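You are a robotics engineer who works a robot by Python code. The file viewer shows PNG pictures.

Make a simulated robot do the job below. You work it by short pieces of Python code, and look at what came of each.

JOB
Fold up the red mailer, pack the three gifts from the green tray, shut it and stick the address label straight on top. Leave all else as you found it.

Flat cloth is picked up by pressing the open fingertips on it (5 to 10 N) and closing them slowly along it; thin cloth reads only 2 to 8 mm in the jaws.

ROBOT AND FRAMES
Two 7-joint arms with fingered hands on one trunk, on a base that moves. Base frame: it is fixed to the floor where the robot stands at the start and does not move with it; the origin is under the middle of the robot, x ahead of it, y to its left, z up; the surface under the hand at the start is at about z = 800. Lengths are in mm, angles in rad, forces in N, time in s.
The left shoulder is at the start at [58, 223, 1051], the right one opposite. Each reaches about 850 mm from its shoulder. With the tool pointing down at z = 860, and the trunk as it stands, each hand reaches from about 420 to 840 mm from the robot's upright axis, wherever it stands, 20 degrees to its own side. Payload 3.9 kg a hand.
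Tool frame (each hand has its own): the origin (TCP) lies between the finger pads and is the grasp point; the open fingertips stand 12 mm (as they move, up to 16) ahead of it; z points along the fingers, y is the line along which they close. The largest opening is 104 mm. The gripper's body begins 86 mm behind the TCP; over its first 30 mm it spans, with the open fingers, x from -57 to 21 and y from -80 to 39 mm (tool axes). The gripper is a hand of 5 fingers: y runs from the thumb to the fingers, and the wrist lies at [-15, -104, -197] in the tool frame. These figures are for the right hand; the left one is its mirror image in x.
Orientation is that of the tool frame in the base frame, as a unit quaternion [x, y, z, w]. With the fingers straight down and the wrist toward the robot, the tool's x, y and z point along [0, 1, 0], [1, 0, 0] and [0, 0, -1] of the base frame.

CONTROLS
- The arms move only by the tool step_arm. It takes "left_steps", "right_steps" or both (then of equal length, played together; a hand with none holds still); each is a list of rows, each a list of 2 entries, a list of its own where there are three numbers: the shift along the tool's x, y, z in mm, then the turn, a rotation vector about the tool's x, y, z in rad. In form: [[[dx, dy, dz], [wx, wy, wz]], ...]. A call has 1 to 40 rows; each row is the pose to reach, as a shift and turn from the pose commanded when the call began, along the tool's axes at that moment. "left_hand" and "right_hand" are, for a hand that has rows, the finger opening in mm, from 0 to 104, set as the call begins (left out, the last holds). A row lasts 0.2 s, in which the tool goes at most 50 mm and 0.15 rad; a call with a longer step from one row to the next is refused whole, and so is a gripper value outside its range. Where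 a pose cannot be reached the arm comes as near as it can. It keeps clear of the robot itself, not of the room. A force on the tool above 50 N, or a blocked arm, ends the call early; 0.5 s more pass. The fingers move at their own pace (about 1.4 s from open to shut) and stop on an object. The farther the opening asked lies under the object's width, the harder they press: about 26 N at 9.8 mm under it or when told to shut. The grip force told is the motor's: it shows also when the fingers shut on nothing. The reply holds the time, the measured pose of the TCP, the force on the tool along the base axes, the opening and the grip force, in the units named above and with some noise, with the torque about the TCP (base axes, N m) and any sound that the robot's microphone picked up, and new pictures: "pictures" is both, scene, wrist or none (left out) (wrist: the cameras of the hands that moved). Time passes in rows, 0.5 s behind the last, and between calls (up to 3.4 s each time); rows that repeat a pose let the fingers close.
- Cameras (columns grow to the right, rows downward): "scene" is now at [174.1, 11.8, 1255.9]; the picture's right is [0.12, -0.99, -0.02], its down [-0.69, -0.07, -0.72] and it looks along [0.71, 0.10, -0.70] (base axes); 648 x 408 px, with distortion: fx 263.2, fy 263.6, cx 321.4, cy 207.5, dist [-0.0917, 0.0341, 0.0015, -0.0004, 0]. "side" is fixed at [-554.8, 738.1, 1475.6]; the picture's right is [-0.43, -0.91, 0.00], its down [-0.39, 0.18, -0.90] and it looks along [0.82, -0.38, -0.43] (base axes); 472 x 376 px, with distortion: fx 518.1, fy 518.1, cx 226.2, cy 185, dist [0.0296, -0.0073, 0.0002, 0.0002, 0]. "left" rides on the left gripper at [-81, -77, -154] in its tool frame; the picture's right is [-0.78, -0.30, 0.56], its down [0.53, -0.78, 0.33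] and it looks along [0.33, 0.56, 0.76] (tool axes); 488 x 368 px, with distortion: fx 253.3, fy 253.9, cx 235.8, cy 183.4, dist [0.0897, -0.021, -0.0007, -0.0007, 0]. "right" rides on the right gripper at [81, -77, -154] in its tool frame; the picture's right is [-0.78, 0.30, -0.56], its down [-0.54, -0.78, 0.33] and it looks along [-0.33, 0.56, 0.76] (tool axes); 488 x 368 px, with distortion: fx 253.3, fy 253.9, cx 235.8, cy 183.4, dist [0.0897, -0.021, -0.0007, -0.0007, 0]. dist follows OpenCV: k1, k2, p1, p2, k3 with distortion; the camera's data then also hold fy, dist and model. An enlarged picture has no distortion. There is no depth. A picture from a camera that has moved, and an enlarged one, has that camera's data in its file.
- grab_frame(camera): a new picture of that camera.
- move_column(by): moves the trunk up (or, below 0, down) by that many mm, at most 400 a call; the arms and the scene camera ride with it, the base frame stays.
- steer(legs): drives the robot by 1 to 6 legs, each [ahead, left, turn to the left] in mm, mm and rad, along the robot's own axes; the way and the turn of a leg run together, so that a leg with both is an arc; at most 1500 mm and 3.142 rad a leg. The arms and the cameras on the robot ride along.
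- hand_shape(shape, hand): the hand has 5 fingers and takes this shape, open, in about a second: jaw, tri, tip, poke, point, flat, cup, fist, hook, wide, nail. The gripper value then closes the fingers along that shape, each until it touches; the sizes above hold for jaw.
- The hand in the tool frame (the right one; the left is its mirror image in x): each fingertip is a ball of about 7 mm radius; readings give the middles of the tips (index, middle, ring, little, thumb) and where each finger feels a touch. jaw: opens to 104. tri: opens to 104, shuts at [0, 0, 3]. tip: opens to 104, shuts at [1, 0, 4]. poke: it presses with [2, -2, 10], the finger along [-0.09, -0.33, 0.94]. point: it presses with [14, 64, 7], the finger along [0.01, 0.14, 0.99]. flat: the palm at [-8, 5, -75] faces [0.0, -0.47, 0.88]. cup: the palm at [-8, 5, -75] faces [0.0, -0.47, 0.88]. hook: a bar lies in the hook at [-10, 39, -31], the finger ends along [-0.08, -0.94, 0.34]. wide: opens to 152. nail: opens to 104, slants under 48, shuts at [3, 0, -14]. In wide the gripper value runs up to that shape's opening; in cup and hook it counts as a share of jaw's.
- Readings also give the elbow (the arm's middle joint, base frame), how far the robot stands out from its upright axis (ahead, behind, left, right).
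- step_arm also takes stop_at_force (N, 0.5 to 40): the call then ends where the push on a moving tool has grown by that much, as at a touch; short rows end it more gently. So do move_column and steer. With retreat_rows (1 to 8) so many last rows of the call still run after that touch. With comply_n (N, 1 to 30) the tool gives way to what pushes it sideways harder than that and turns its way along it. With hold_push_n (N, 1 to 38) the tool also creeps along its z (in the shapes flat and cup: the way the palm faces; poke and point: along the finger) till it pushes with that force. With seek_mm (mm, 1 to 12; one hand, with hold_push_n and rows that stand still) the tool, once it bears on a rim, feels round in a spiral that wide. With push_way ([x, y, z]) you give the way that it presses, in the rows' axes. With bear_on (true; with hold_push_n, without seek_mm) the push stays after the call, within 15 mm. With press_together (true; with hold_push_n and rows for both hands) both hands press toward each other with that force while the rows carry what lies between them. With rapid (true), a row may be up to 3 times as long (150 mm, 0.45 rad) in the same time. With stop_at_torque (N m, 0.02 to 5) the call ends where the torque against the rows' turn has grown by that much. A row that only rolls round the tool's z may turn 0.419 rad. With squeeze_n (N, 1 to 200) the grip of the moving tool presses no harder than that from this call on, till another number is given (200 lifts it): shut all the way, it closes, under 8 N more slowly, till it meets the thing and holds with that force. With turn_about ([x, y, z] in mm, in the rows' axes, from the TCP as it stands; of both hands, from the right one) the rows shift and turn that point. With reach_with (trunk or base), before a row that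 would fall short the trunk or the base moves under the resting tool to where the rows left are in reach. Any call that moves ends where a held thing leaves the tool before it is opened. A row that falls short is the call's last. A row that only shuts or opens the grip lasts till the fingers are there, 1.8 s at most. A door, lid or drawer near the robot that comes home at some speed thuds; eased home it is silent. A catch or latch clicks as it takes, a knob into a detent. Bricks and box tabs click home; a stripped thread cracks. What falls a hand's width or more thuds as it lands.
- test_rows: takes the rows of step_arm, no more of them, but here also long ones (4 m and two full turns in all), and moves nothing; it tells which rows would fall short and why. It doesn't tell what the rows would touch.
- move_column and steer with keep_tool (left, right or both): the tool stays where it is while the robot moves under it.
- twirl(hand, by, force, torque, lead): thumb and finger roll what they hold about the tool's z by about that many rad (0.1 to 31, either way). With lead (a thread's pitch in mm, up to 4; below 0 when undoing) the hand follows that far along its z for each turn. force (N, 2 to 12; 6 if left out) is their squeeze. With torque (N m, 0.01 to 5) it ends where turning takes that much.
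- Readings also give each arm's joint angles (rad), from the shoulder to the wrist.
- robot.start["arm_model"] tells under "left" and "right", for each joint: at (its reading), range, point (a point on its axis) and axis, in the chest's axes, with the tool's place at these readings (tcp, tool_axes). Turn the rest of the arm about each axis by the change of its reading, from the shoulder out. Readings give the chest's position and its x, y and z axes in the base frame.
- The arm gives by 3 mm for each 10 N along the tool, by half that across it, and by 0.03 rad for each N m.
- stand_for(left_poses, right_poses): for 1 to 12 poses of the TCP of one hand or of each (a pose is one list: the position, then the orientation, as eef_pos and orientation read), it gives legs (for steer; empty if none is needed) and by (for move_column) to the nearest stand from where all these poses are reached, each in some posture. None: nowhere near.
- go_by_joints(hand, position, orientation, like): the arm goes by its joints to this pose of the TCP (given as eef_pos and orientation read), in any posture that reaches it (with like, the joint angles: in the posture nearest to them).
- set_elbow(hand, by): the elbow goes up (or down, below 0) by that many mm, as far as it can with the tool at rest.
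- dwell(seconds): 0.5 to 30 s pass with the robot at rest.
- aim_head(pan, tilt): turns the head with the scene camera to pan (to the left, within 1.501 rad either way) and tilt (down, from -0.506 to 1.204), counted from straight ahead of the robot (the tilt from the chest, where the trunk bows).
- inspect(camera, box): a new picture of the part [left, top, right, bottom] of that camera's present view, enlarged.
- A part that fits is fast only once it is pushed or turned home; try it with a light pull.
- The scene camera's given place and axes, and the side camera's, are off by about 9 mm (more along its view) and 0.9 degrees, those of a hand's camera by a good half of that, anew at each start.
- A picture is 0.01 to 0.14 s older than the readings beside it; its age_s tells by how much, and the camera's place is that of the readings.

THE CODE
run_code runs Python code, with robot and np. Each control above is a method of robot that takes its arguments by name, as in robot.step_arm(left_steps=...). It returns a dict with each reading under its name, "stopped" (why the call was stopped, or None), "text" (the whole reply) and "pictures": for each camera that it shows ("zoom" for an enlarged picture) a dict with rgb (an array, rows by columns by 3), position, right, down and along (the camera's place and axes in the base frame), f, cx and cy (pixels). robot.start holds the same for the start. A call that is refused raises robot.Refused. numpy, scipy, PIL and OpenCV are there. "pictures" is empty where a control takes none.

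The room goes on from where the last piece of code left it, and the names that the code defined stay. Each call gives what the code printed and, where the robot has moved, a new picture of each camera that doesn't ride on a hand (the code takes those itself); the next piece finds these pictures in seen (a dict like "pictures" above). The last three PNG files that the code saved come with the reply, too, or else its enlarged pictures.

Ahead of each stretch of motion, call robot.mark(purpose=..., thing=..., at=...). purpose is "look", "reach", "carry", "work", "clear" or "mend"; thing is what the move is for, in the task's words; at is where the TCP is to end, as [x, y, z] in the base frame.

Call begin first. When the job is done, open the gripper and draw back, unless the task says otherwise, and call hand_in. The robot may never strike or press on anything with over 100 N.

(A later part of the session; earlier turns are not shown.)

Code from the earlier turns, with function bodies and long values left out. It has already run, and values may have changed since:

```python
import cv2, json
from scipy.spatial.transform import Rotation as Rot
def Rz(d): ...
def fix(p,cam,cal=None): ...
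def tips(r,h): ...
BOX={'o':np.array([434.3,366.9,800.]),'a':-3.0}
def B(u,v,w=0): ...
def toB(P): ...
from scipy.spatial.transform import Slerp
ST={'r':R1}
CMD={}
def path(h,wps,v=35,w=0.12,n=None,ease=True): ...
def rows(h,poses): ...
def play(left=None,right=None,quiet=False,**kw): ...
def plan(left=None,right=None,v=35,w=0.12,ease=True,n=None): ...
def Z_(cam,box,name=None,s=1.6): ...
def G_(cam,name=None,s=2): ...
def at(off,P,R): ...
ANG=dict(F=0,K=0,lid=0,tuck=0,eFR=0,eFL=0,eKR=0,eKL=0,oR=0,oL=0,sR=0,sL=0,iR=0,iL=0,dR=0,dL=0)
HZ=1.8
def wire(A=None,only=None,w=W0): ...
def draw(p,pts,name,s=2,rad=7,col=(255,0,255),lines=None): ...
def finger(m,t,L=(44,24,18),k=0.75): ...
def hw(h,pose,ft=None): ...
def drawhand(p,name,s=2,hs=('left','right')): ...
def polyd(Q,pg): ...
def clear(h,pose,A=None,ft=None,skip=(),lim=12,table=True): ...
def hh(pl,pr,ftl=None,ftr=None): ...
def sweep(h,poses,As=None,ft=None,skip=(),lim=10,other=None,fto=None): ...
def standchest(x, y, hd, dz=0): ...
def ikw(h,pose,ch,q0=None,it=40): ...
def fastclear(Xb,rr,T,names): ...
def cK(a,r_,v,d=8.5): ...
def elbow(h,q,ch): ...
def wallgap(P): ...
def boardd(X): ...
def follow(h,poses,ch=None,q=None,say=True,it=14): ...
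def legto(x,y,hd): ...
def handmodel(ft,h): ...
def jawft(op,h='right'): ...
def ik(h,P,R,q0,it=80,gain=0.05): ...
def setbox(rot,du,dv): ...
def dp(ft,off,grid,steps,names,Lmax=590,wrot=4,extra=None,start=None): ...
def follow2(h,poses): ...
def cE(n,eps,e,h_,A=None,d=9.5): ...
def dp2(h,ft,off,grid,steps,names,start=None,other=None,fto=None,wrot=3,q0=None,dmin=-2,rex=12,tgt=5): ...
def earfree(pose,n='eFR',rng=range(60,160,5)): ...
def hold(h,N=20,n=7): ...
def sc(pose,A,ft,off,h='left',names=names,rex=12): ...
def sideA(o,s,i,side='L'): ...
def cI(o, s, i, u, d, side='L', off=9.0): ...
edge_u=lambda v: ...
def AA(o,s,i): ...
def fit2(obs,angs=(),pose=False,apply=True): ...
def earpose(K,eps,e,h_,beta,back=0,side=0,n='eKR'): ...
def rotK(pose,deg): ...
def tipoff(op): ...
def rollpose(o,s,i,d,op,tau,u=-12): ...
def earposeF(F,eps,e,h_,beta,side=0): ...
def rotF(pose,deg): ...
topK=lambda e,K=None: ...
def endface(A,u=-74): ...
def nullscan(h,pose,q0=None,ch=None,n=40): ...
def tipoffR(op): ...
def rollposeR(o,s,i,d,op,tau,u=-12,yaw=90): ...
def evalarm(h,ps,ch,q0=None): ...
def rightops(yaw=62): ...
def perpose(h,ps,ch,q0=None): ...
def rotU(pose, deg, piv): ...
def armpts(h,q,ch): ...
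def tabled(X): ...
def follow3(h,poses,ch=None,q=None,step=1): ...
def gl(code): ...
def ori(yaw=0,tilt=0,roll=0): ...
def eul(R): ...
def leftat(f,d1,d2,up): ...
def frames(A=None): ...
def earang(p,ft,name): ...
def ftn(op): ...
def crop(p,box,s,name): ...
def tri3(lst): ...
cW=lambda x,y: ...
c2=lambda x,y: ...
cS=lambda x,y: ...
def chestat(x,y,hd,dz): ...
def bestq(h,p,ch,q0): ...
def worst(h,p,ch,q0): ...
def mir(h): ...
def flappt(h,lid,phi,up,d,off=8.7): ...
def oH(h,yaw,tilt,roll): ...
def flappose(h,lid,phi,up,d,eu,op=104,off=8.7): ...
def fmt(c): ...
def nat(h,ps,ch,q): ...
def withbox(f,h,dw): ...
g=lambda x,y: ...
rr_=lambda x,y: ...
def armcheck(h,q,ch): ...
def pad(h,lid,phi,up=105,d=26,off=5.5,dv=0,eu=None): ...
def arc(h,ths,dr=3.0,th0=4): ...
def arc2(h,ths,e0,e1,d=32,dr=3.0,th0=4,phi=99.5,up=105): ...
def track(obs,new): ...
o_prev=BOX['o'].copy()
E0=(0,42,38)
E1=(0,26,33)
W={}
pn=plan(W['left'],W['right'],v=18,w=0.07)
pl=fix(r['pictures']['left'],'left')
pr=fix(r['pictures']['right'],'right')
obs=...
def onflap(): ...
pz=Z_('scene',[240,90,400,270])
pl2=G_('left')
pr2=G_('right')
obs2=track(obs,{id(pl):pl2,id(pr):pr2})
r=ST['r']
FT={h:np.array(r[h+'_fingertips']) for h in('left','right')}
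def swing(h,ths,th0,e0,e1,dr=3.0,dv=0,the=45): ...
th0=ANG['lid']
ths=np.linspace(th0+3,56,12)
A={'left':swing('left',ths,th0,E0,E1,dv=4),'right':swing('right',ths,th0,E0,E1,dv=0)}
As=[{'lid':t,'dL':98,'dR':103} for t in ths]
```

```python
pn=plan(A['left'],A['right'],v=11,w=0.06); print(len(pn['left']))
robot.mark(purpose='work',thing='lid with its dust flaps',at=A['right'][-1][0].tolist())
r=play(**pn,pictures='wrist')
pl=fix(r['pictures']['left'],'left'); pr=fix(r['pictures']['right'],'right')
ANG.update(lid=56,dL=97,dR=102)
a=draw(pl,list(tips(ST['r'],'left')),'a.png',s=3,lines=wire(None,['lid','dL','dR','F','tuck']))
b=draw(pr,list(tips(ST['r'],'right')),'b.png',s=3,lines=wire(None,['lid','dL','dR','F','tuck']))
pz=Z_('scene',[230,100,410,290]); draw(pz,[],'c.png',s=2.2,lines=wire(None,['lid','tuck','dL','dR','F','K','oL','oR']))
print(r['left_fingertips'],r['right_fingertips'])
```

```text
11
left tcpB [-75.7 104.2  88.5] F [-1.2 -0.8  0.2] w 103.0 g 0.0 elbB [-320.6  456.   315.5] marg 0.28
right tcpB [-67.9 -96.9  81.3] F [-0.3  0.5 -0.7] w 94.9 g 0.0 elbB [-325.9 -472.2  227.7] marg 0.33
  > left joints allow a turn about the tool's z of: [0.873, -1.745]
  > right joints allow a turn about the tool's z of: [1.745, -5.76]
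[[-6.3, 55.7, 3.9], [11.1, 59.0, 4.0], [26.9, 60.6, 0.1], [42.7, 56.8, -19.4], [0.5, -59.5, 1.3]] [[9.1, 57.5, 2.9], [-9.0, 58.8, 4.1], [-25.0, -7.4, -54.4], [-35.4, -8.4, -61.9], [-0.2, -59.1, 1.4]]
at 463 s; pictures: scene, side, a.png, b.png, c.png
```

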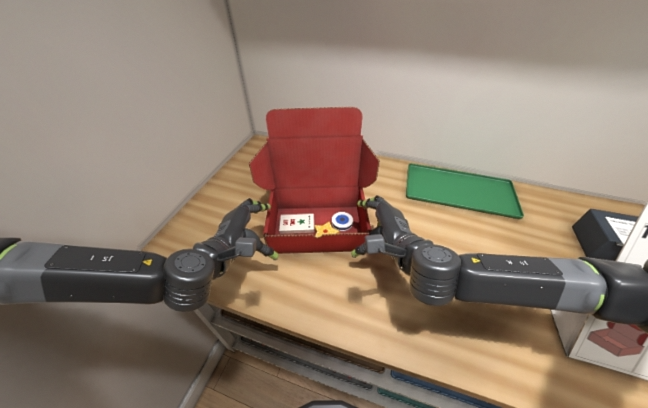

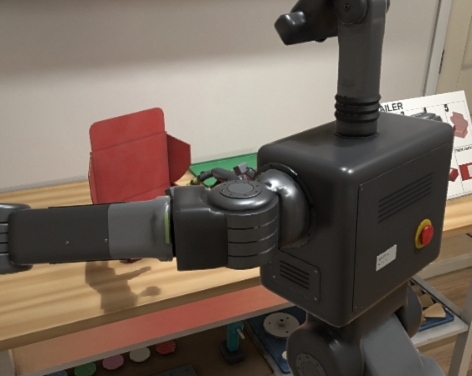

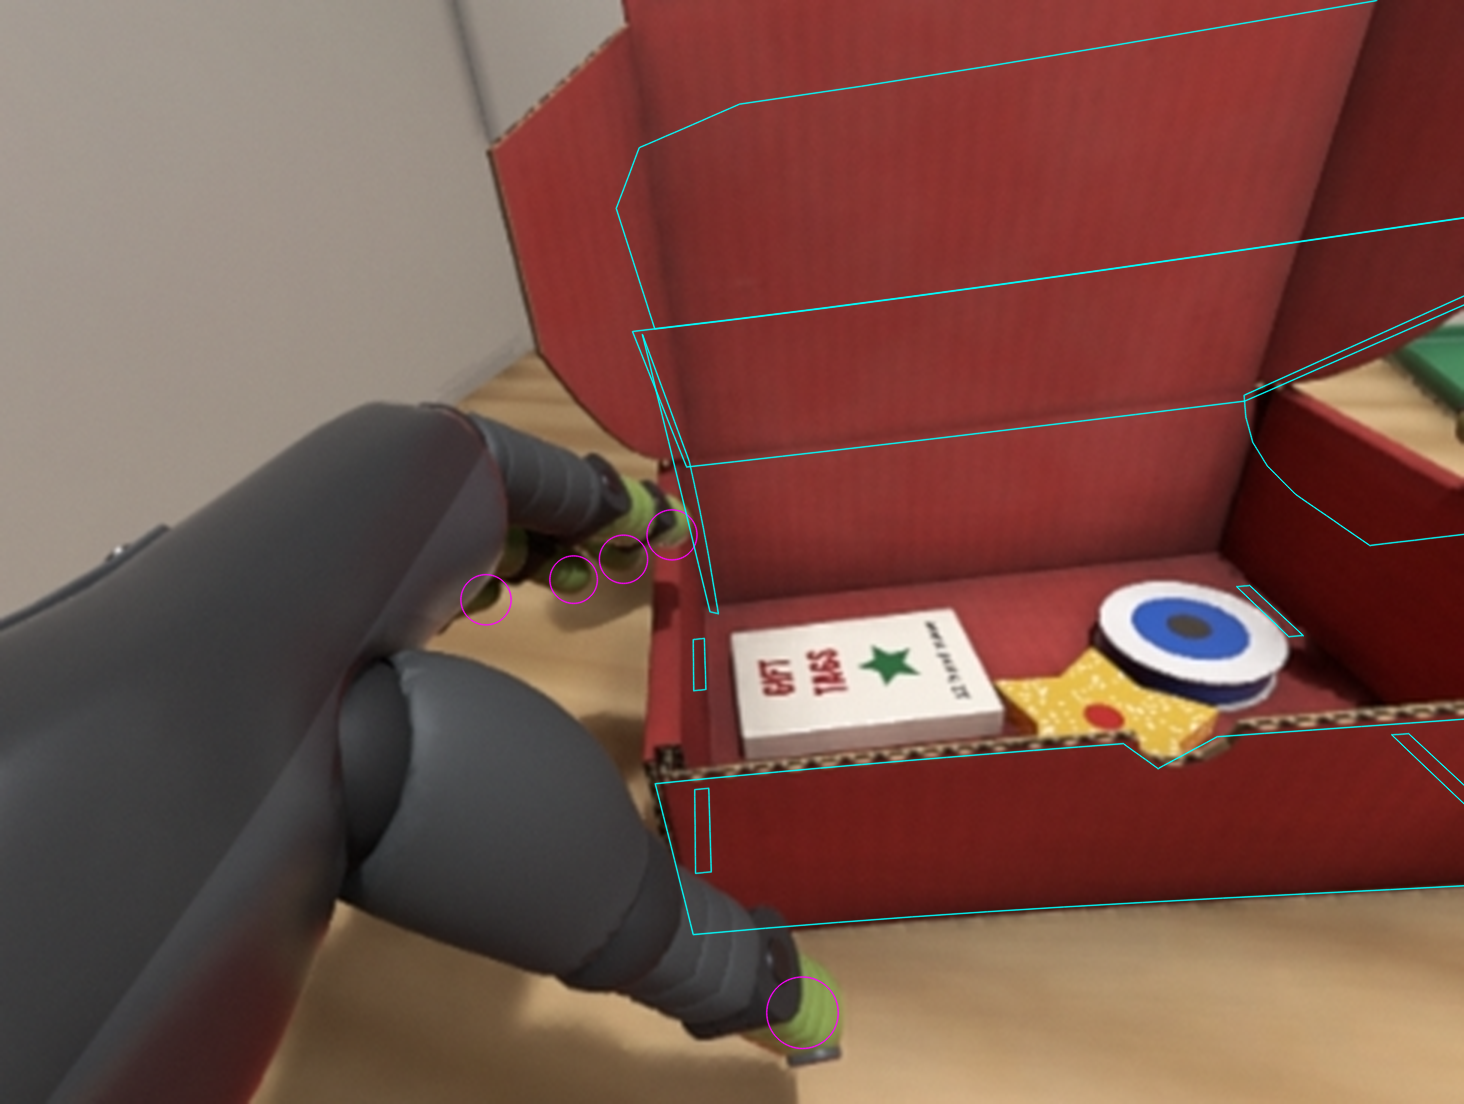

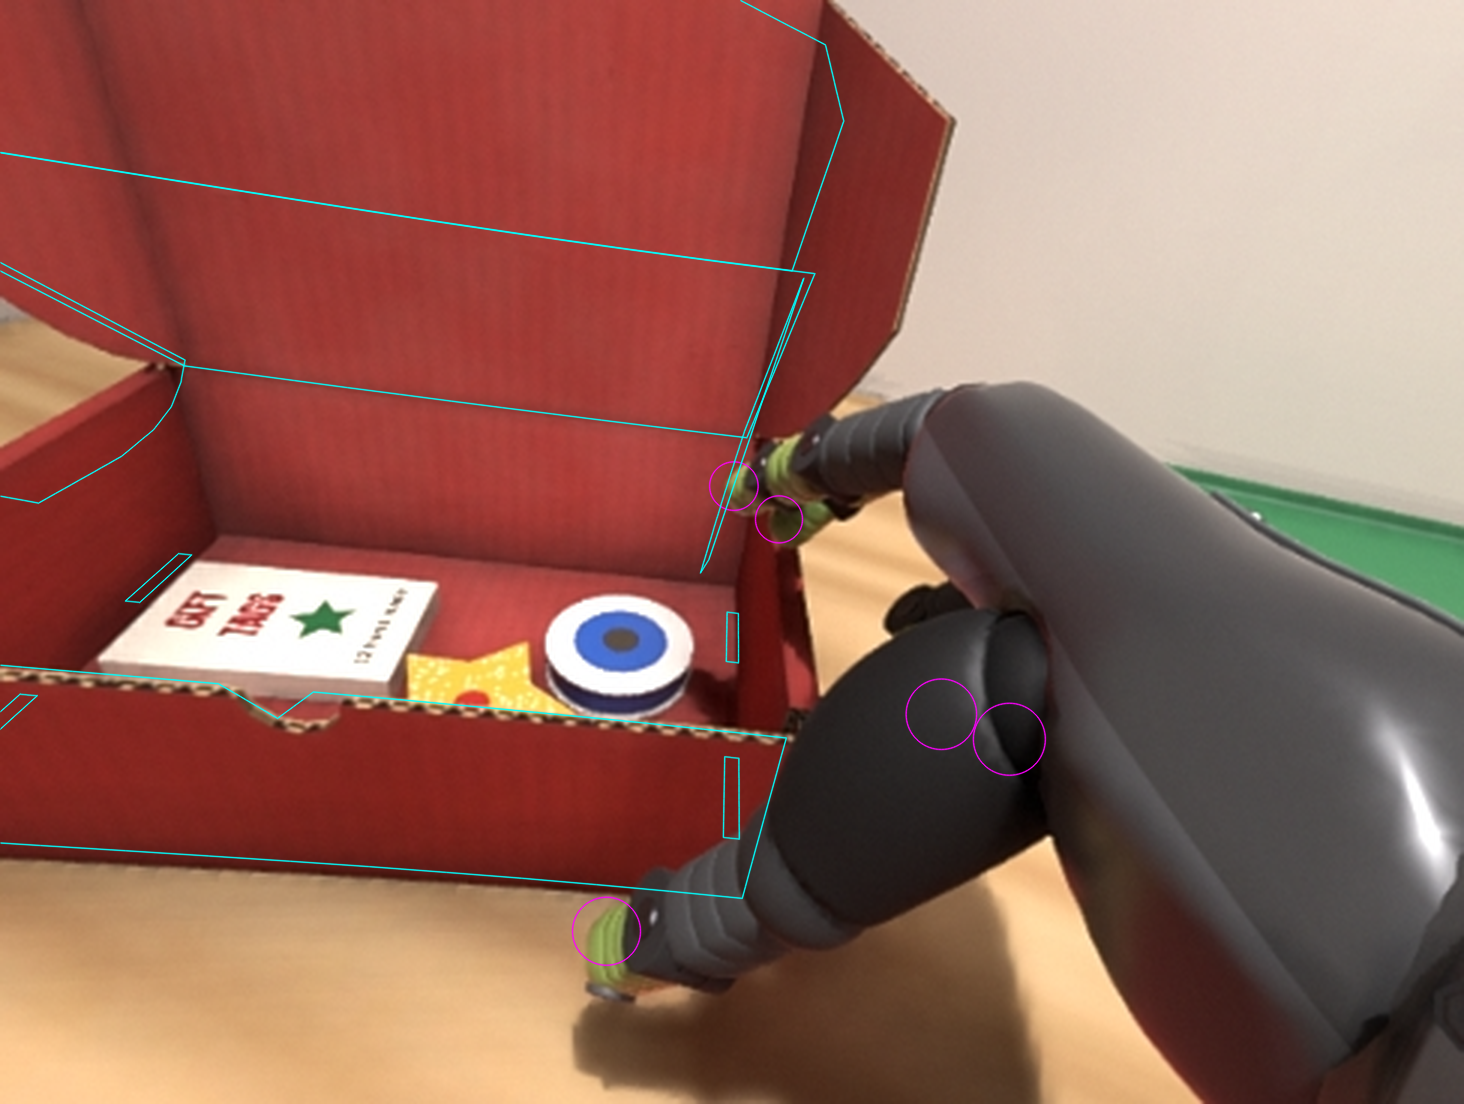

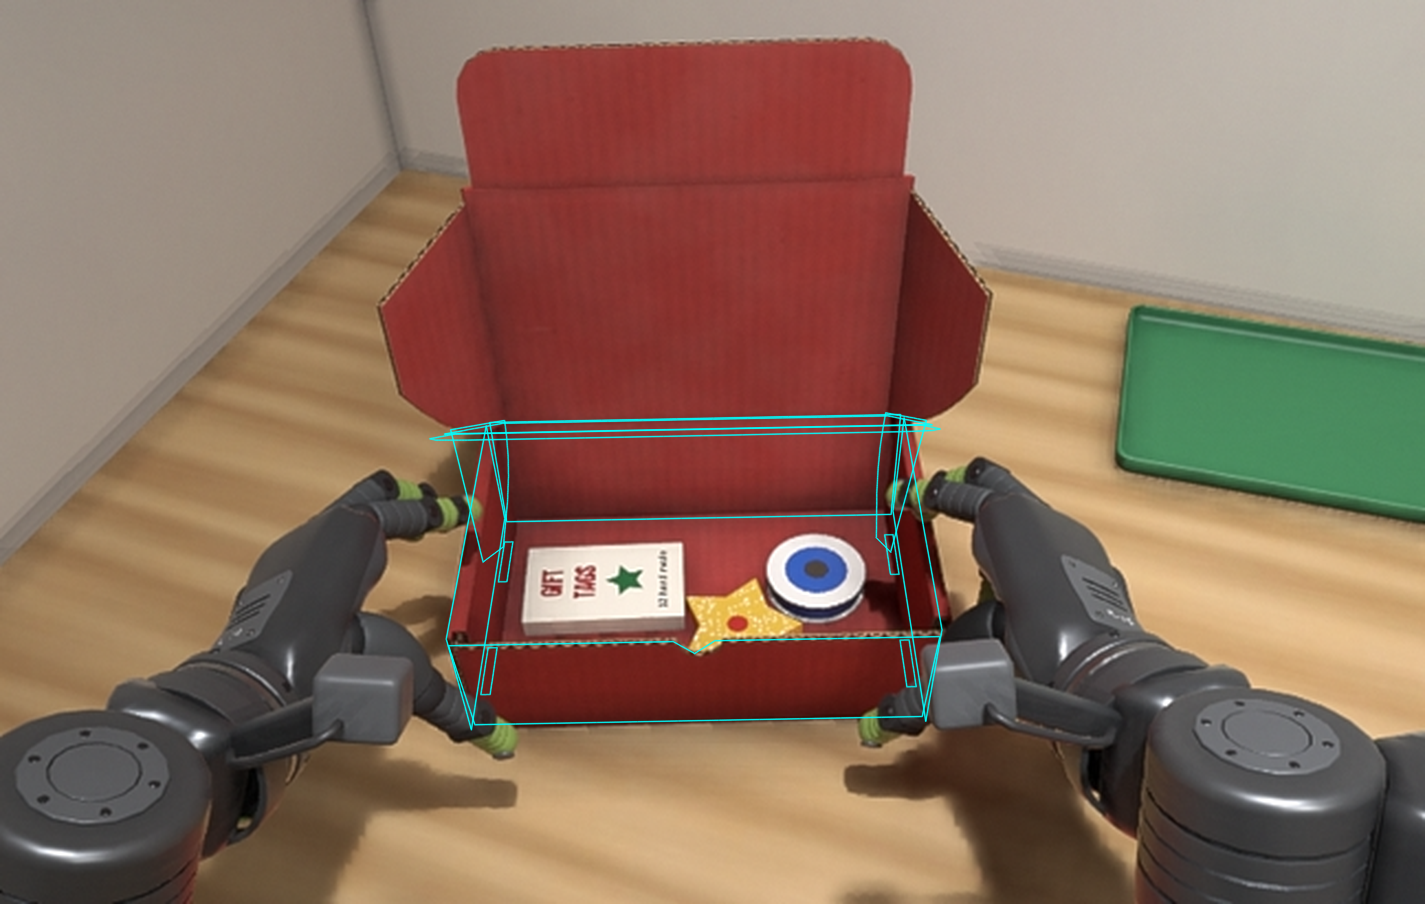

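```python
ANG.update(lid=5,dL=53,dR=53)
obs=[(pz,(461,189),2.2,'lid',(301,110.7)),(pz,(914,176),2.2,'lid',(301,-110.7)),(pz,(380,302),2.2,'dL',(272,176,1.8)),(pz,(400,393),2.2,'dL',(217,176,1.8)),(pz,(990,293),2.2,'dR',(272,-176,1.8)),(pz,(977,383),2.2,'dR',(217,-176,1.8)),
(pl,(492,152),3,'dL',(272,176,1.8)),(pl,(540,352),3,'dL',(217,176,1.8)),(pr,(953,121),3,'dR',(272,-176,1.8)),(pr,(898,329),3,'dR',(217,-176,1.8)),
(pl,(1220,553),3,'base',(73.5,-113)),(pr,(218,537),3,'base',(73.5,113)),(pl,(1187,760),3,'F',(-141,0,1.8)),(pr,(297,727),3,'F',(-141,0,1.8))]
fit2(obs,('lid','dL','dR','F'),True)
def ftop(h,op):
    f=np.array(jawft(op,h),float)
    if h=='right':
        f[0,0]=8.6; f[1,0]=-8.6; f[2]=[-25,-7.4,-54.4]; f[3]=[-35.4,-8.4,-61.9]
    return f
print(ftop('right',40),ftop('left',40))
```

```text
box [557.8 408.9 800. ] 17.40 {'lid': 4.6, 'dL': 52.4, 'dR': 61.5, 'F': 85.5} res [1.5 1.7 1.2 0.7 2.2 1.  2.8 3.9 2.4 2.  2.5 1.2 1.9 1.4]
[[  8.6  26.7   6.4]
 [ -8.6  27.    6.5]
 [-25.   -7.4 -54.4]
 [-35.4  -8.4 -61.9]
 [ -0.1 -27.9   5.3]] [[ -6.2  26.7   6.4]
 [ 11.   27.    6.5]
 [ 27.3  27.6   2.8]
 [ 42.3  28.1 -11.6]
 [  0.1 -27.9   5.3]]
at 463 s; pictures: none, as the robot has not moved
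```

```python
def Rlid(dth): return Rz(BOX['a'])@Rot.from_rotvec([0,-np.radians(dth),0]).as_matrix()@Rz(-BOX['a'])
def strad(h,lid,phi,e,op,up=106,d=32,off=7.5,k=1.0,lid0=4.6,dv=0):
    R=Rlid(k*(lid-lid0))@oH(h,*e)
    return at(ftop(h,op)[4],flappt(h,lid,phi,up,d,off)+Rz(BOX['a'])@np.array([0,mir(h)*dv,0]),R)
def lidq(h,pose,op,lid,i=0):
    T_=frames({'lid':lid})['lid']; t=toB(pose[0]+pose[1]@ftop(h,op)[i]); q=(t-T_[:3,3])@T_[:3,:3]; return np.array([q[0]-151.5,110.7-abs(q[1]),HZ-q[2]])
from scipy.optimize import brentq
for e in[(46,31,34),(40,25,35),(35,25,40),(45,20,30),(50,25,40),(35,15,35)]:
    print('==',e)
    for h in('left','right'):
        op=brentq(lambda o:lidq(h,strad(h,4.6,98,e,o),o,4.6)[2]-7.5,10,100); n='dL' if h=='left' else 'dR'
        st=[(4.6,55),(4.6,75),(4.6,98),(20,98),(35,98),(50,98),(60,98)]
        ps_=[strad(h,l,p,e,op) for l,p in st]
        print(h,'op %.0f'%op,'idx',lidq(h,ps_[2],op,4.6),'mid',lidq(h,ps_[2],op,4.6,1))
        sweep(h,ps_,[{'lid':l,n:p} for l,p in st],ftop(h,op),lim=6)
        follow3(h,path(h,[ps_[0]],n=4)+ps_[1:])
```

```text
== (46, 31, 34)
left op 41 idx [132.6  24.4   7.5] mid [123.2  14.7  18.2]
left {'thT/dL': (-1.5, 6), 'idxT/lid': (-1.0, 5), 'th/dL': (1.2, 0), 'idx/lid': (1.9, 2)} hands 
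left 0.42/53/158 0.51/55/185 0.63/65/212 0.69/86/233 0.68/84/233 0.67/85/234 0.95/63/203 0.86/63/161 0.81/86/110 0.84/109/72 elbow [ 40.2 711.2 932.2]
right op 42 idx [134.7  26.5   7.5] mid [125.3  16.9  18.2]
right {'thT/dR': (-1.5, 6), 'idxT/lid': (-1.0, 5), 'th/dR': (1.2, 0), 'idx/lid': (2.0, 6), 'idx/tuck': (5.6, 6)} hands 
right 0.46/53/153 0.70/68/182 0.38/97/211 0.38/103/234 0.39/104/234 0.39/106/234 0.68/69/204 0.89/49/162 0.84/39/110 0.86/36/73 elbow [ 330.1 -151.6  968.3]
== (40, 25, 35)
left op 37 idx [127.   22.1   7.5] mid [117.2  11.5  17. ]
left {'thT/dL': (-1.5, 6), 'idxT/lid': (-1.0, 5), 'th/dL': (1.0, 0), 'idx/lid': (2.3, 2)} hands 
left 0.42/53/161 0.44/58/192 0.42/73/222 0.45/94/245 0.45/93/245 0.45/95/245 0.72/64/214 0.82/57/170 0.76/80/117 0.78/107/77 elbow [ 34.8 713.1 933.3]
right op 38 idx [128.9  24.2   7.5] mid [119.1  13.7  17. ]
right {'thT/dR': (-1.5, 6), 'idxT/lid': (-1.0, 5), 'th/dR': (1.0, 0), 'idx/lid': (2.4, 6)} hands 
right 0.46/53/156 0.69/70/188 0.30/111/221 0.37/110/245 0.38/110/245 0.39/112/245 0.67/74/214 0.85/50/171 0.79/40/108 0.81/41/63 elbow [ 307.9 -143.9  935.4]
== (35, 25, 40)
left op 33 idx [125.2  16.    7.5] mid [114.2   5.4  15.4]
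left {'thT/dL': (-1.5, 6), 'idxT/lid': (-1.0, 4), 'th/dL': (0.9, 0), 'idx/lid': (2.6, 6), 'idxT/dL': (4.8, 1)} hands 
left 0.41/53/160 0.46/56/188 0.45/69/215 0.48/87/235 0.48/86/235 0.48/87/236 0.81/60/202 0.81/62/156 0.78/92/102 0.82/122/63 elbow [ 31.8 698.8 915.5]
right op 35 idx [127.1  17.9   7.5] mid [116.2   7.3  15.5]
right {'thT/dR': (-1.5, 6), 'idxT/lid': (-1.0, 6), 'th/dR': (0.9, 0), 'idx/lid': (2.6, 2), 'idxT/dR': (5.3, 1)} hands 
right 0.45/52/155 0.68/67/185 0.33/104/214 0.36/105/236 0.38/105/236 0.39/107/236 0.75/66/202 0.84/45/157 0.81/39/90 0.85/40/50 elbow [ 300.3 -137.3  922.7]
== (45, 20, 30)
left op 42 idx [125.4  32.3   7.5] mid [116.9  22.   18.4]
left {'thT/dL': (-1.5, 6), 'idxT/lid': (-1.0, 6), 'th/dL': (1.1, 0), 'idx/lid': (2.3, 6)} hands 
left 0.43/54/165 0.37/63/201 0.35/85/237 0.41/100/265 0.40/111/265 0.40/114/265 0.54/77/240 0.83/56/200 0.72/62/148 0.71/85/109 elbow [ 44.7 734.9 968.1]
right op 44 idx [127.1  34.7   7.5] mid [118.6  24.5  18.4]
right {'thT/dR': (-1.5, 6), 'idxT/lid': (-1.0, 6), 'th/dR': (1.1, 0), 'idx/lid': (2.4, 6)} hands 
right 0.47/54/160 0.68/77/198 0.26/126/236 0.38/122/266 0.38/123/266 0.38/126/266 0.53/96/240 0.84/66/201 0.75/47/149 0.73/43/94 elbow [ 326.6 -153.8  966.3]
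== (50, 25, 40)
left op 42 idx [127.8  30.1   7.5] mid [116.9  21.9  18. ]
left {'thT/dL': (-1.5, 6), 'idxT/lid': (-1.0, 6), 'th/dL': (1.9, 0), 'idx/lid': (2.7, 2)} hands 
left 0.44/52/161 0.47/58/190 0.53/77/217 0.59/75/237 0.58/85/237 0.58/99/237 0.71/77/217 0.93/61/184 0.88/61/140 0.86/70/106 elbow [  67.9  749.  1007. ]
right op 43 idx [129.9  32.2   7.5] mid [119.  24.  18.]
right {'thT/dR': (-1.5, 6), 'idxT/lid': (-1.0, 5), 'th/dR': (2.0, 0), 'idx/lid': (2.8, 6)} hands 
right 0.48/55/156 0.66/75/187 0.35/100/216 0.38/111/237 0.38/111/237 0.39/113/237 0.53/84/217 0.76/60/184 0.90/45/141 0.88/38/107 elbow [ 360.2 -153.8 1022.7]
== (35, 15, 35)
left op 35 idx [119.6  23.3   7.5] mid [109.8  12.   16. ]
left {'thT/dL': (-1.5, 6), 'idxT/lid': (-1.0, 6), 'th/dL': (1.0, 0), 'idx/lid': (2.9, 2)} hands 
left 0.42/55/167 0.36/64/203 0.27/88/239 0.38/104/265 0.38/108/265 0.38/110/265 0.52/74/237 0.80/54/196 0.70/66/142 0.70/99/102 elbow [ 36.2 721.6 945.1]
right op 36 idx [121.3  25.5   7.5] mid [111.5  14.2  16. ]
right {'thT/dR': (-1.5, 6), 'idxT/lid': (-1.0, 5), 'th/dR': (1.0, 0), 'idx/lid': (3.0, 6)} hands 
right 0.46/53/161 0.72/76/200 0.18/137/237 0.38/121/265 0.38/121/265 0.38/125/265 0.53/95/238 0.83/65/196 0.73/47/141 0.73/43/71 elbow [ 312.2 -148.2  943.7]
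at 463 s; pictures: none, as the robot has not moved
```

```python
ES=(50,25,40); OPS=44; W={}
for h in('left','right'):
    m=mir(h); sl=Slerp([0,1],Rot.from_matrix([CMD[h][1],oH(h,*ES)]))
    W[h]=[(B(-62,m*140,128),sl(0.25).as_matrix()),(B(5,m*192,172),sl(0.65).as_matrix()),(B(62,m*182,190),sl(0.95).as_matrix()),strad(h,4.6,48,ES,OPS,d=34)]
    W[h]+=[strad(h,4.6,p,ES,OPS) for p in(75,101)]
pnA=plan(W['left'][:4],W['right'][:4],v=28,w=0.1); print(len(pnA['left']))
for h in W:
    sweep(h,pnA[h][:5],None,ftop(h,104),lim=12); sweep(h,pnA[h],None,ftop(h,OPS),lim=12); follow3(h,pnA[h],step=2)
    print(toB(W[h][3][0]),toB(W[h][-1][0]))
print(robot.test_rows(**{h+'_steps':rows(h,x) for h,x in pnA.items()})['text'][:100])
```

```text
14
left {} hands 
left {'thT/dL': (1.1, 13), 'th/dL': (4.4, 13), 'thT/F': (8.3, 0), 'thT/eFL': (12.0, 0)} hands 
left 0.29/51/152 0.34/43/175 0.38/41/196 0.37/46/215 0.46/55/227 0.51/34/233 0.53/55/237 elbow [ 213.9  692.1 1153.6]
[ 88.4 127.2 196.1] [ 75.8 100.1 196.2]
right {} hands 
right {'thT/F': (5.0, 0), 'thT/dR': (6.2, 13), 'midT/sR': (9.6, 0), 'th/F': (9.8, 0), 'th/dR': (10.0, 13), 'idxT/dR': (10.5, 12), 'idxT/lid': (10.9, 12), 'midT/iR': (11.1, 0), 'midT/oR': (11.3, 0)} hands 
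right 0.32/53/144 0.35/84/172 0.51/84/195 0.26/69/214 0.40/62/227 0.44/83/233 0.45/97/236 elbow [ 435.4  -14.7 1157. ]
[  88.4 -127.2  196.1] [  75.8 -100.1  196.2]
every row is in reach
left fingertips at the last pose, as now bent (base frame): [[653.0, 535.0, 10
at 466 s; pictures: scene, side
```

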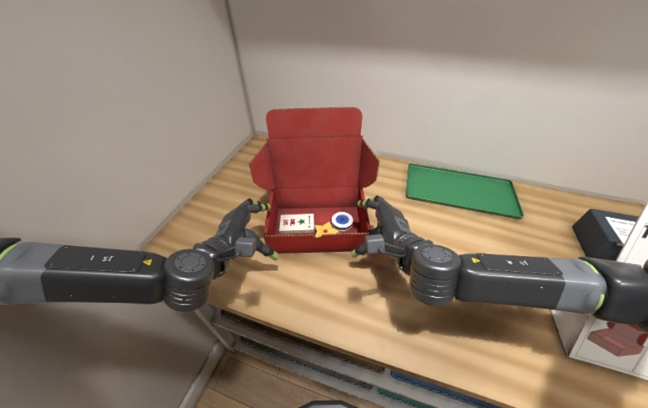

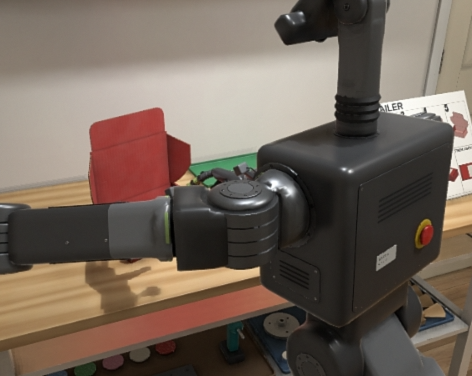

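```python
pn={}
for h in W:
    W[h][0]=(B(-70,mir(h)*142,126),W[h][0][1])
pnA=plan(W['left'][:4],W['right'][:4],v=28,w=0.1)
for h in W: pn[h]=pnA[h]+[strad(h,4.6,p,ES,OPS) for p in(58,68,78,87,95,101)]
robot.mark(purpose='mend',thing='lid and dust flaps',at=pn['right'][-1][0].tolist())
r=play(**pn,left_hand=OPS,right_hand=OPS,pictures='wrist')
pl=fix(r['pictures']['left'],'left'); pr=fix(r['pictures']['right'],'right')
ANG.update(dL=98,dR=98)
a=draw(pl,list(tips(ST['r'],'left')),'a.png',s=3,lines=wire(None,['lid','dL','dR','F','tuck']))
b=draw(pr,list(tips(ST['r'],'right')),'b.png',s=3,lines=wire(None,['lid','dL','dR','F','tuck']))
pz=Z_('scene',[230,90,410,280]); draw(pz,list(tips(ST['r'],'left')[[0,4]])+list(tips(ST['r'],'right')[[0,4]]),'c.png',s=2.2,lines=wire(None,['lid','tuck','dL','dR','F','K','oL','oR']))
print(r['left_fingertips'],r['right_fingertips'])
```

```text
left tcpB [ 77.6 100.3 196.6] F [-0.4  2.4 -0.4] w 44.7 g 0.0 elbB [-246.9  378.1  369.5] marg 0.45
right tcpB [  75.  -102.7  196.9] F [-0.4 -2.6 -1.1] w 44.3 g 0.0 elbB [-249.4 -377.3  373.9] marg 0.39
  > left_touch: [-, -, -, -, [-1.8, -27.5, 7.5]]
  > right_touch: [-, -, -, -, [1.6, -26.4, 8.2]]
  > left joints allow a turn about the tool's z of: [0.524, -0.524]
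  > right joints allow a turn about the tool's z of: [0.524, -0.524]
[[-6.0, 28.9, 3.4], [11.5, 29.2, 4.1], [26.9, 30.3, 0.5], [43.2, 31.8, -11.8], [1.2, -30.9, 2.8]] [[7.5, 29.4, 4.2], [-8.9, 28.6, 3.6], [-25.0, -7.4, -54.4], [-35.5, -9.4, -61.6], [-0.5, -31.0, 2.8]]
at 471 s; pictures: scene, side, a.png, b.png, c.png
```

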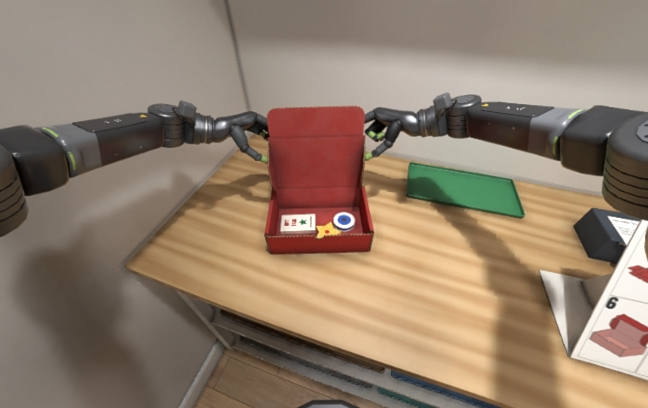

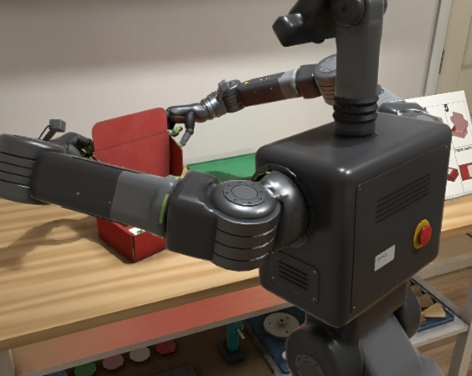

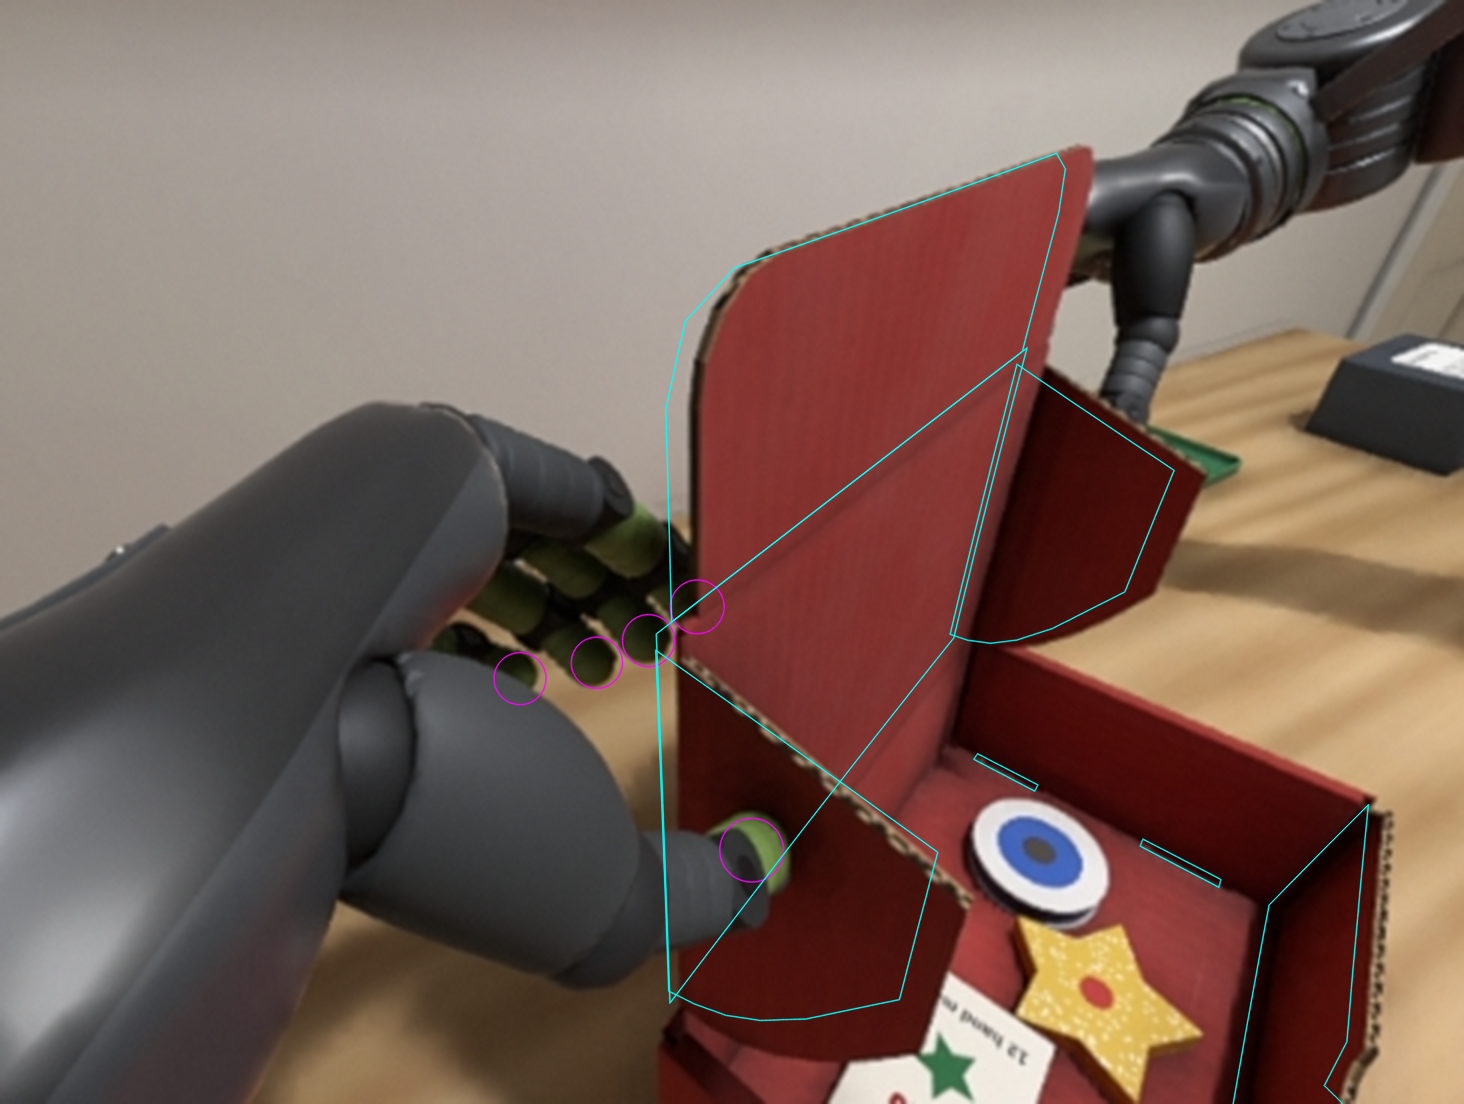

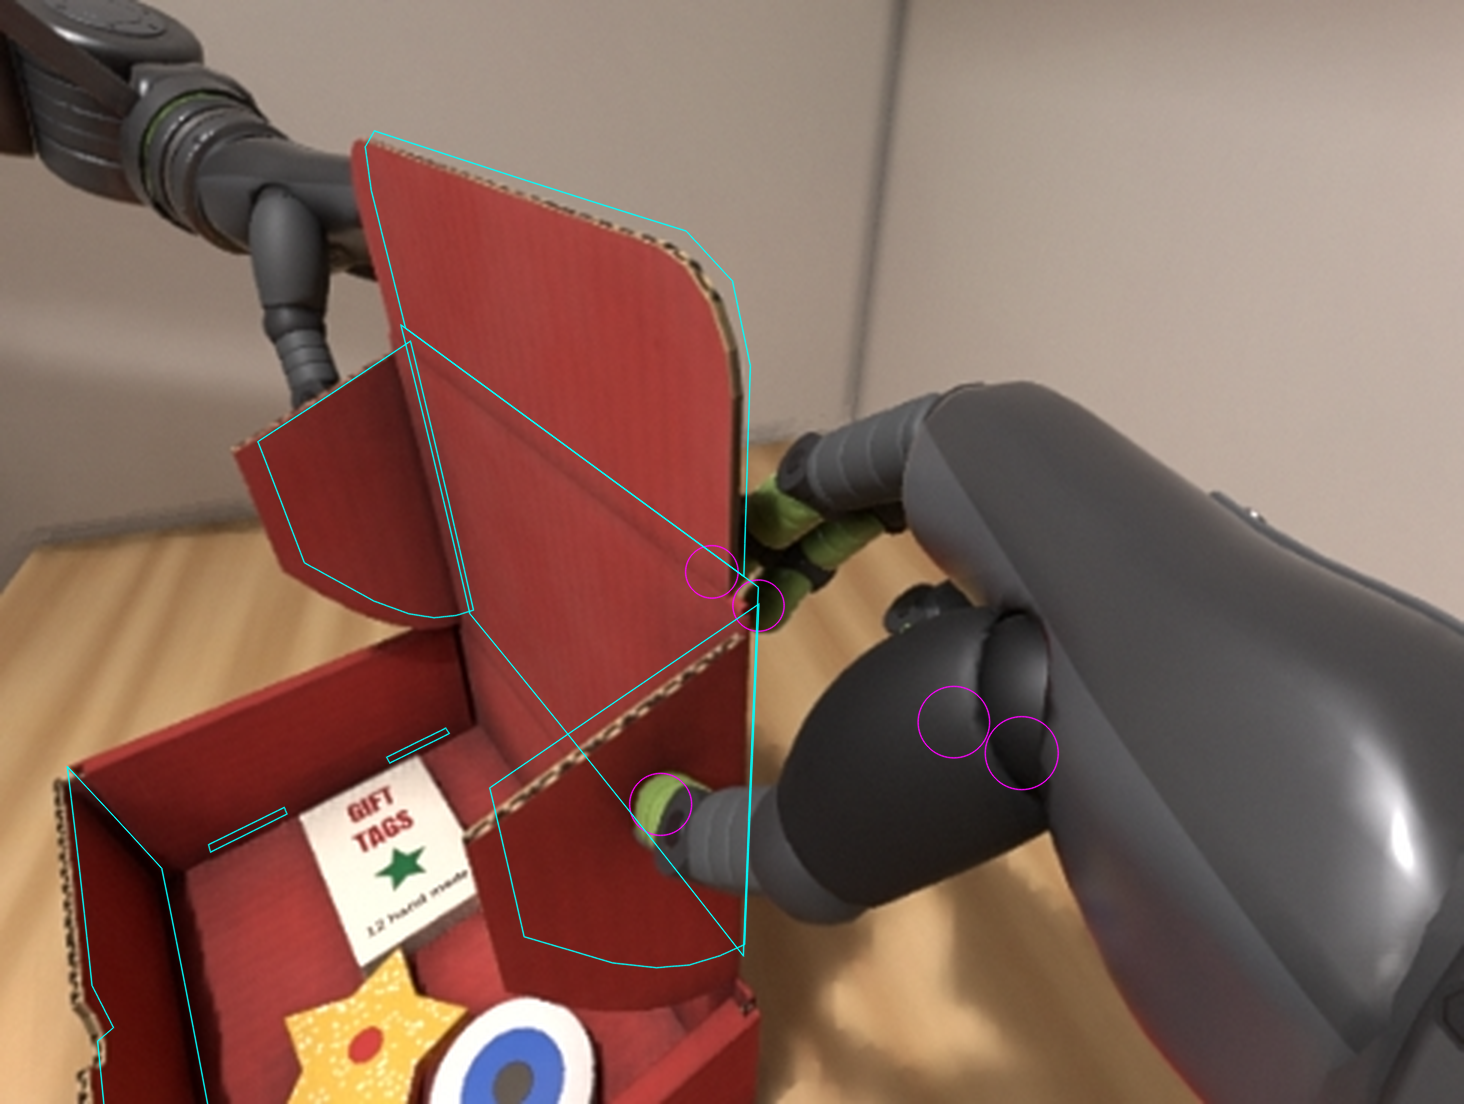

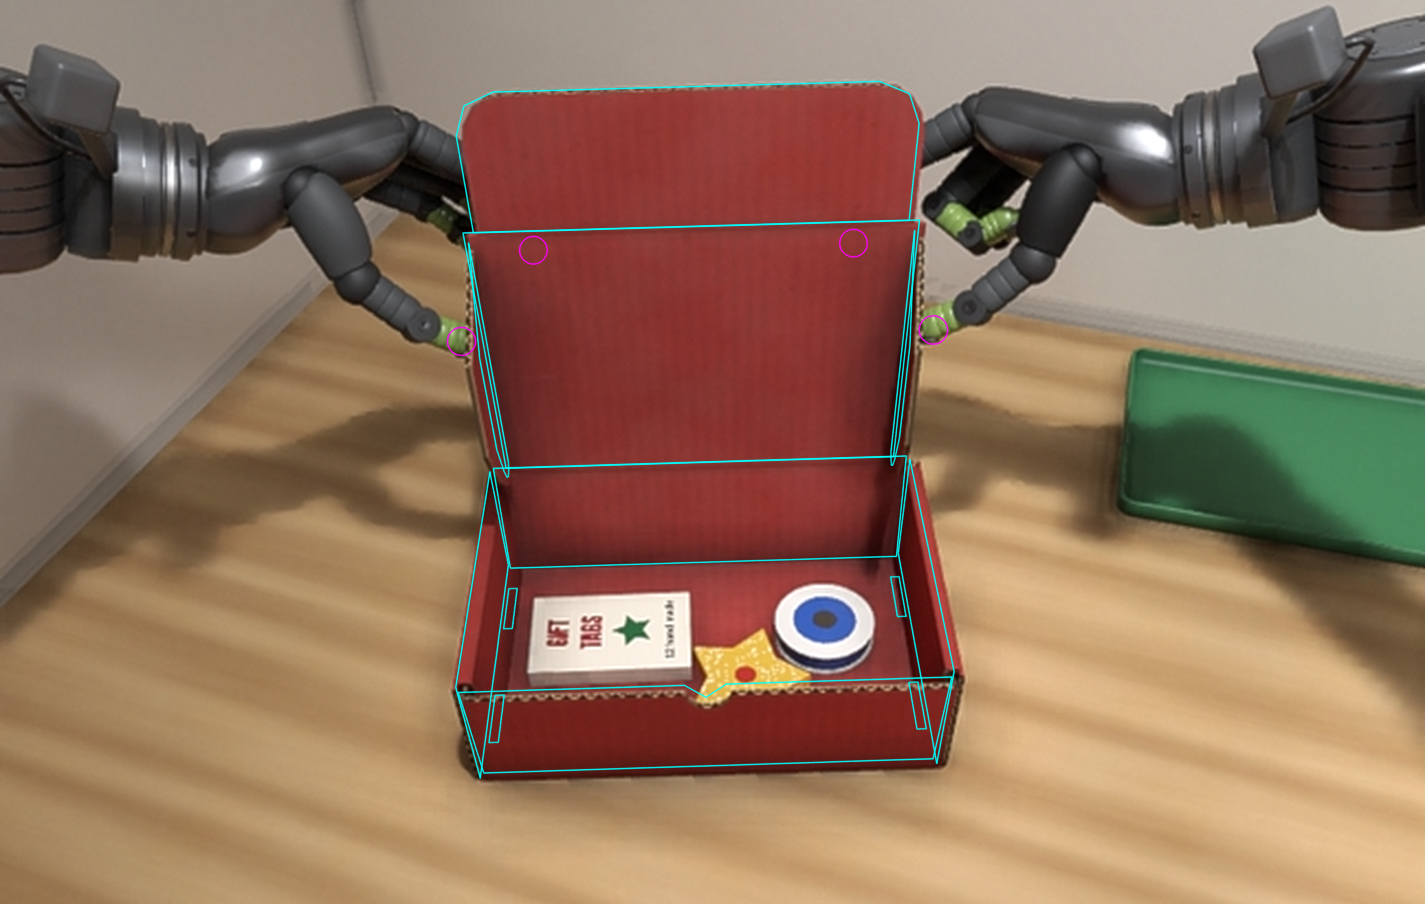

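```python
obs=[(pl,(970,905),3,'dL',(272,176,1.8)),(pl,(921,1057),3,'dL',(217,176,1.8)),(pl,(1207,476),3,'dR',(272,-176,1.8)),(pl,(1152,597),3,'dR',(217,-176,1.8)),(pl,(1048,350),3,'lid',(301,-110.7)),(pl,(680,630),3,'lid',(301,110.7)),
(pr,(468,835),3,'dR',(272,-176,1.8)),(pr,(505,987),3,'dR',(217,-176,1.8)),(pr,(235,450),3,'dL',(272,176,1.8)),(pr,(283,573),3,'dL',(217,176,1.8)),(pr,(391,330),3,'lid',(301,110.7)),
(pl,(952,747),3,'base',(73.5,-113)),(pr,(472,725),3,'base',(73.5,113)),(pl,(1258,903),3,'base',(-73.5,-113)),(pr,(183,872),3,'base',(-73.5,113))]
fit2(obs,('lid','dL','dR'),True)
FT={h:np.array(ST['r'][h+'_fingertips']) for h in('left','right')}
for h in FT:
    n='dL' if h=='left' else 'dR'; t=toB(tips(ST['r'],h))
    T_=frames()[n]; q=(t-T_[:3,3])@T_[:3,:3]; print(h,'thumb up,d,off',np.round([q[4,0]-151.5,abs(q[4,1])-110.7,HZ-q[4,2]],1))
    T_=frames()['lid']; q=(t-T_[:3,3])@T_[:3,:3]; print('  index up,in,off',np.round([q[0,0]-151.5,110.7-abs(q[0,1]),HZ-q[0,2]],1))
```

```text
box [556.6 406.  800. ] 16.96 {'lid': 7.1, 'dL': 92.9, 'dR': 95.3} res [1.7 4.3 1.6 3.2 1.7 3.5 1.5 1.9 0.8 3.6 3.1 3.4 3.3 4.9 7.5]
left thumb up,d,off [108.4  24.6   8.2]
  index up,in,off [130.3  27.5  19.3]
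right thumb up,d,off [109.1  25.7   6. ]
  index up,in,off [131.3  33.1  17.2]
at 471 s; pictures: none, as the robot has not moved
```

```python
def rigid(h,pose,th0,th,k=1.0):
    T0=frames({'lid':th0})['lid']; T1=frames({'lid':th})['lid']; q=(toB(pose[0])-T0[:3,3])@T0[:3,:3]
    return (B(*(T1[:3,:3]@q+T1[:3,3])),Rlid(th-th0)@pose[1])
th0=ANG['lid']; base0={}; pn={}
for h in('left','right'):
    P,R=CMD[h]; P1=P-5.5*R[:,1]+Rz(BOX['a'])@np.array([0,-mir(h)*3.0,0]); base0[h]=(P1,R)
    pn[h]=[(P+(P1-P)*s,R) for s in(0.6,1.0)]+[rigid(h,base0[h],th0,t) for t in(9,12,15.5,19,23,27,30,32)]
    sweep(h,pn[h][2:],[{'lid':t,'dL':99,'dR':99} for t in(9,12,15.5,19,23,27,30,32)],ftop(h,33),lim=8)
robot.mark(purpose='work',thing='lid with its dust flaps',at=pn['right'][-1][0].tolist())
r=play(**pn,left_hand=33,right_hand=33,pictures='wrist')
pl=fix(r['pictures']['left'],'left'); pr=fix(r['pictures']['right'],'right')
ANG.update(lid=32,dL=98,dR=98)
a=draw(pl,list(tips(ST['r'],'left')),'a.png',s=3,lines=wire(None,['lid','dL','dR','F','tuck']))
b=draw(pr,list(tips(ST['r'],'right')),'b.png',s=3,lines=wire(None,['lid','dL','dR','F','tuck']))
pz=Z_('scene',[230,90,410,280]); draw(pz,list(tips(ST['r'],'left')[[0,4]])+list(tips(ST['r'],'right')[[0,4]]),'c.png',s=2.2,lines=wire(None,['lid','tuck','dL','dR','F','K','oL','oR']))
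```

```text
left {'thT/dL': (-3.6, 0), 'idxT/lid': (-0.8, 0), 'th/dL': (1.2, 0), 'idx/lid': (3.3, 0)} hands 
right {'thT/dR': (-7.5, 0), 'th/dR': (-4.6, 0), 'idxT/lid': (-0.9, 0), 'idx/lid': (3.3, 0)} hands 
left tcpB [ 24.8 102.8 180.1] F [0.1 2.5 2. ] w 34.0 g 2.5 elbB [-303.8  455.9  324.6] marg 0.74
right tcpB [ 25.2 -98.6 182.3] F [-0.2 -3.1  2.5] w 33.0 g 0.9 elbB [-295.2 -456.5  333. ] marg 0.69
  > left_touch: [[-9.7, 19.5, 4.3], -, -, -, [-0.8, -21.1, 7.3]]
  > right_touch: [[13.1, 19.1, 5.0], -, -, -, [0.8, -20.1, 6.3]]
  > left joints allow a turn about the tool's z of: [6.283, -3.84]
  > right joints allow a turn about the tool's z of: [3.84, -1.571]
at 473 s; pictures: scene, side, a.png, b.png, c.png
```

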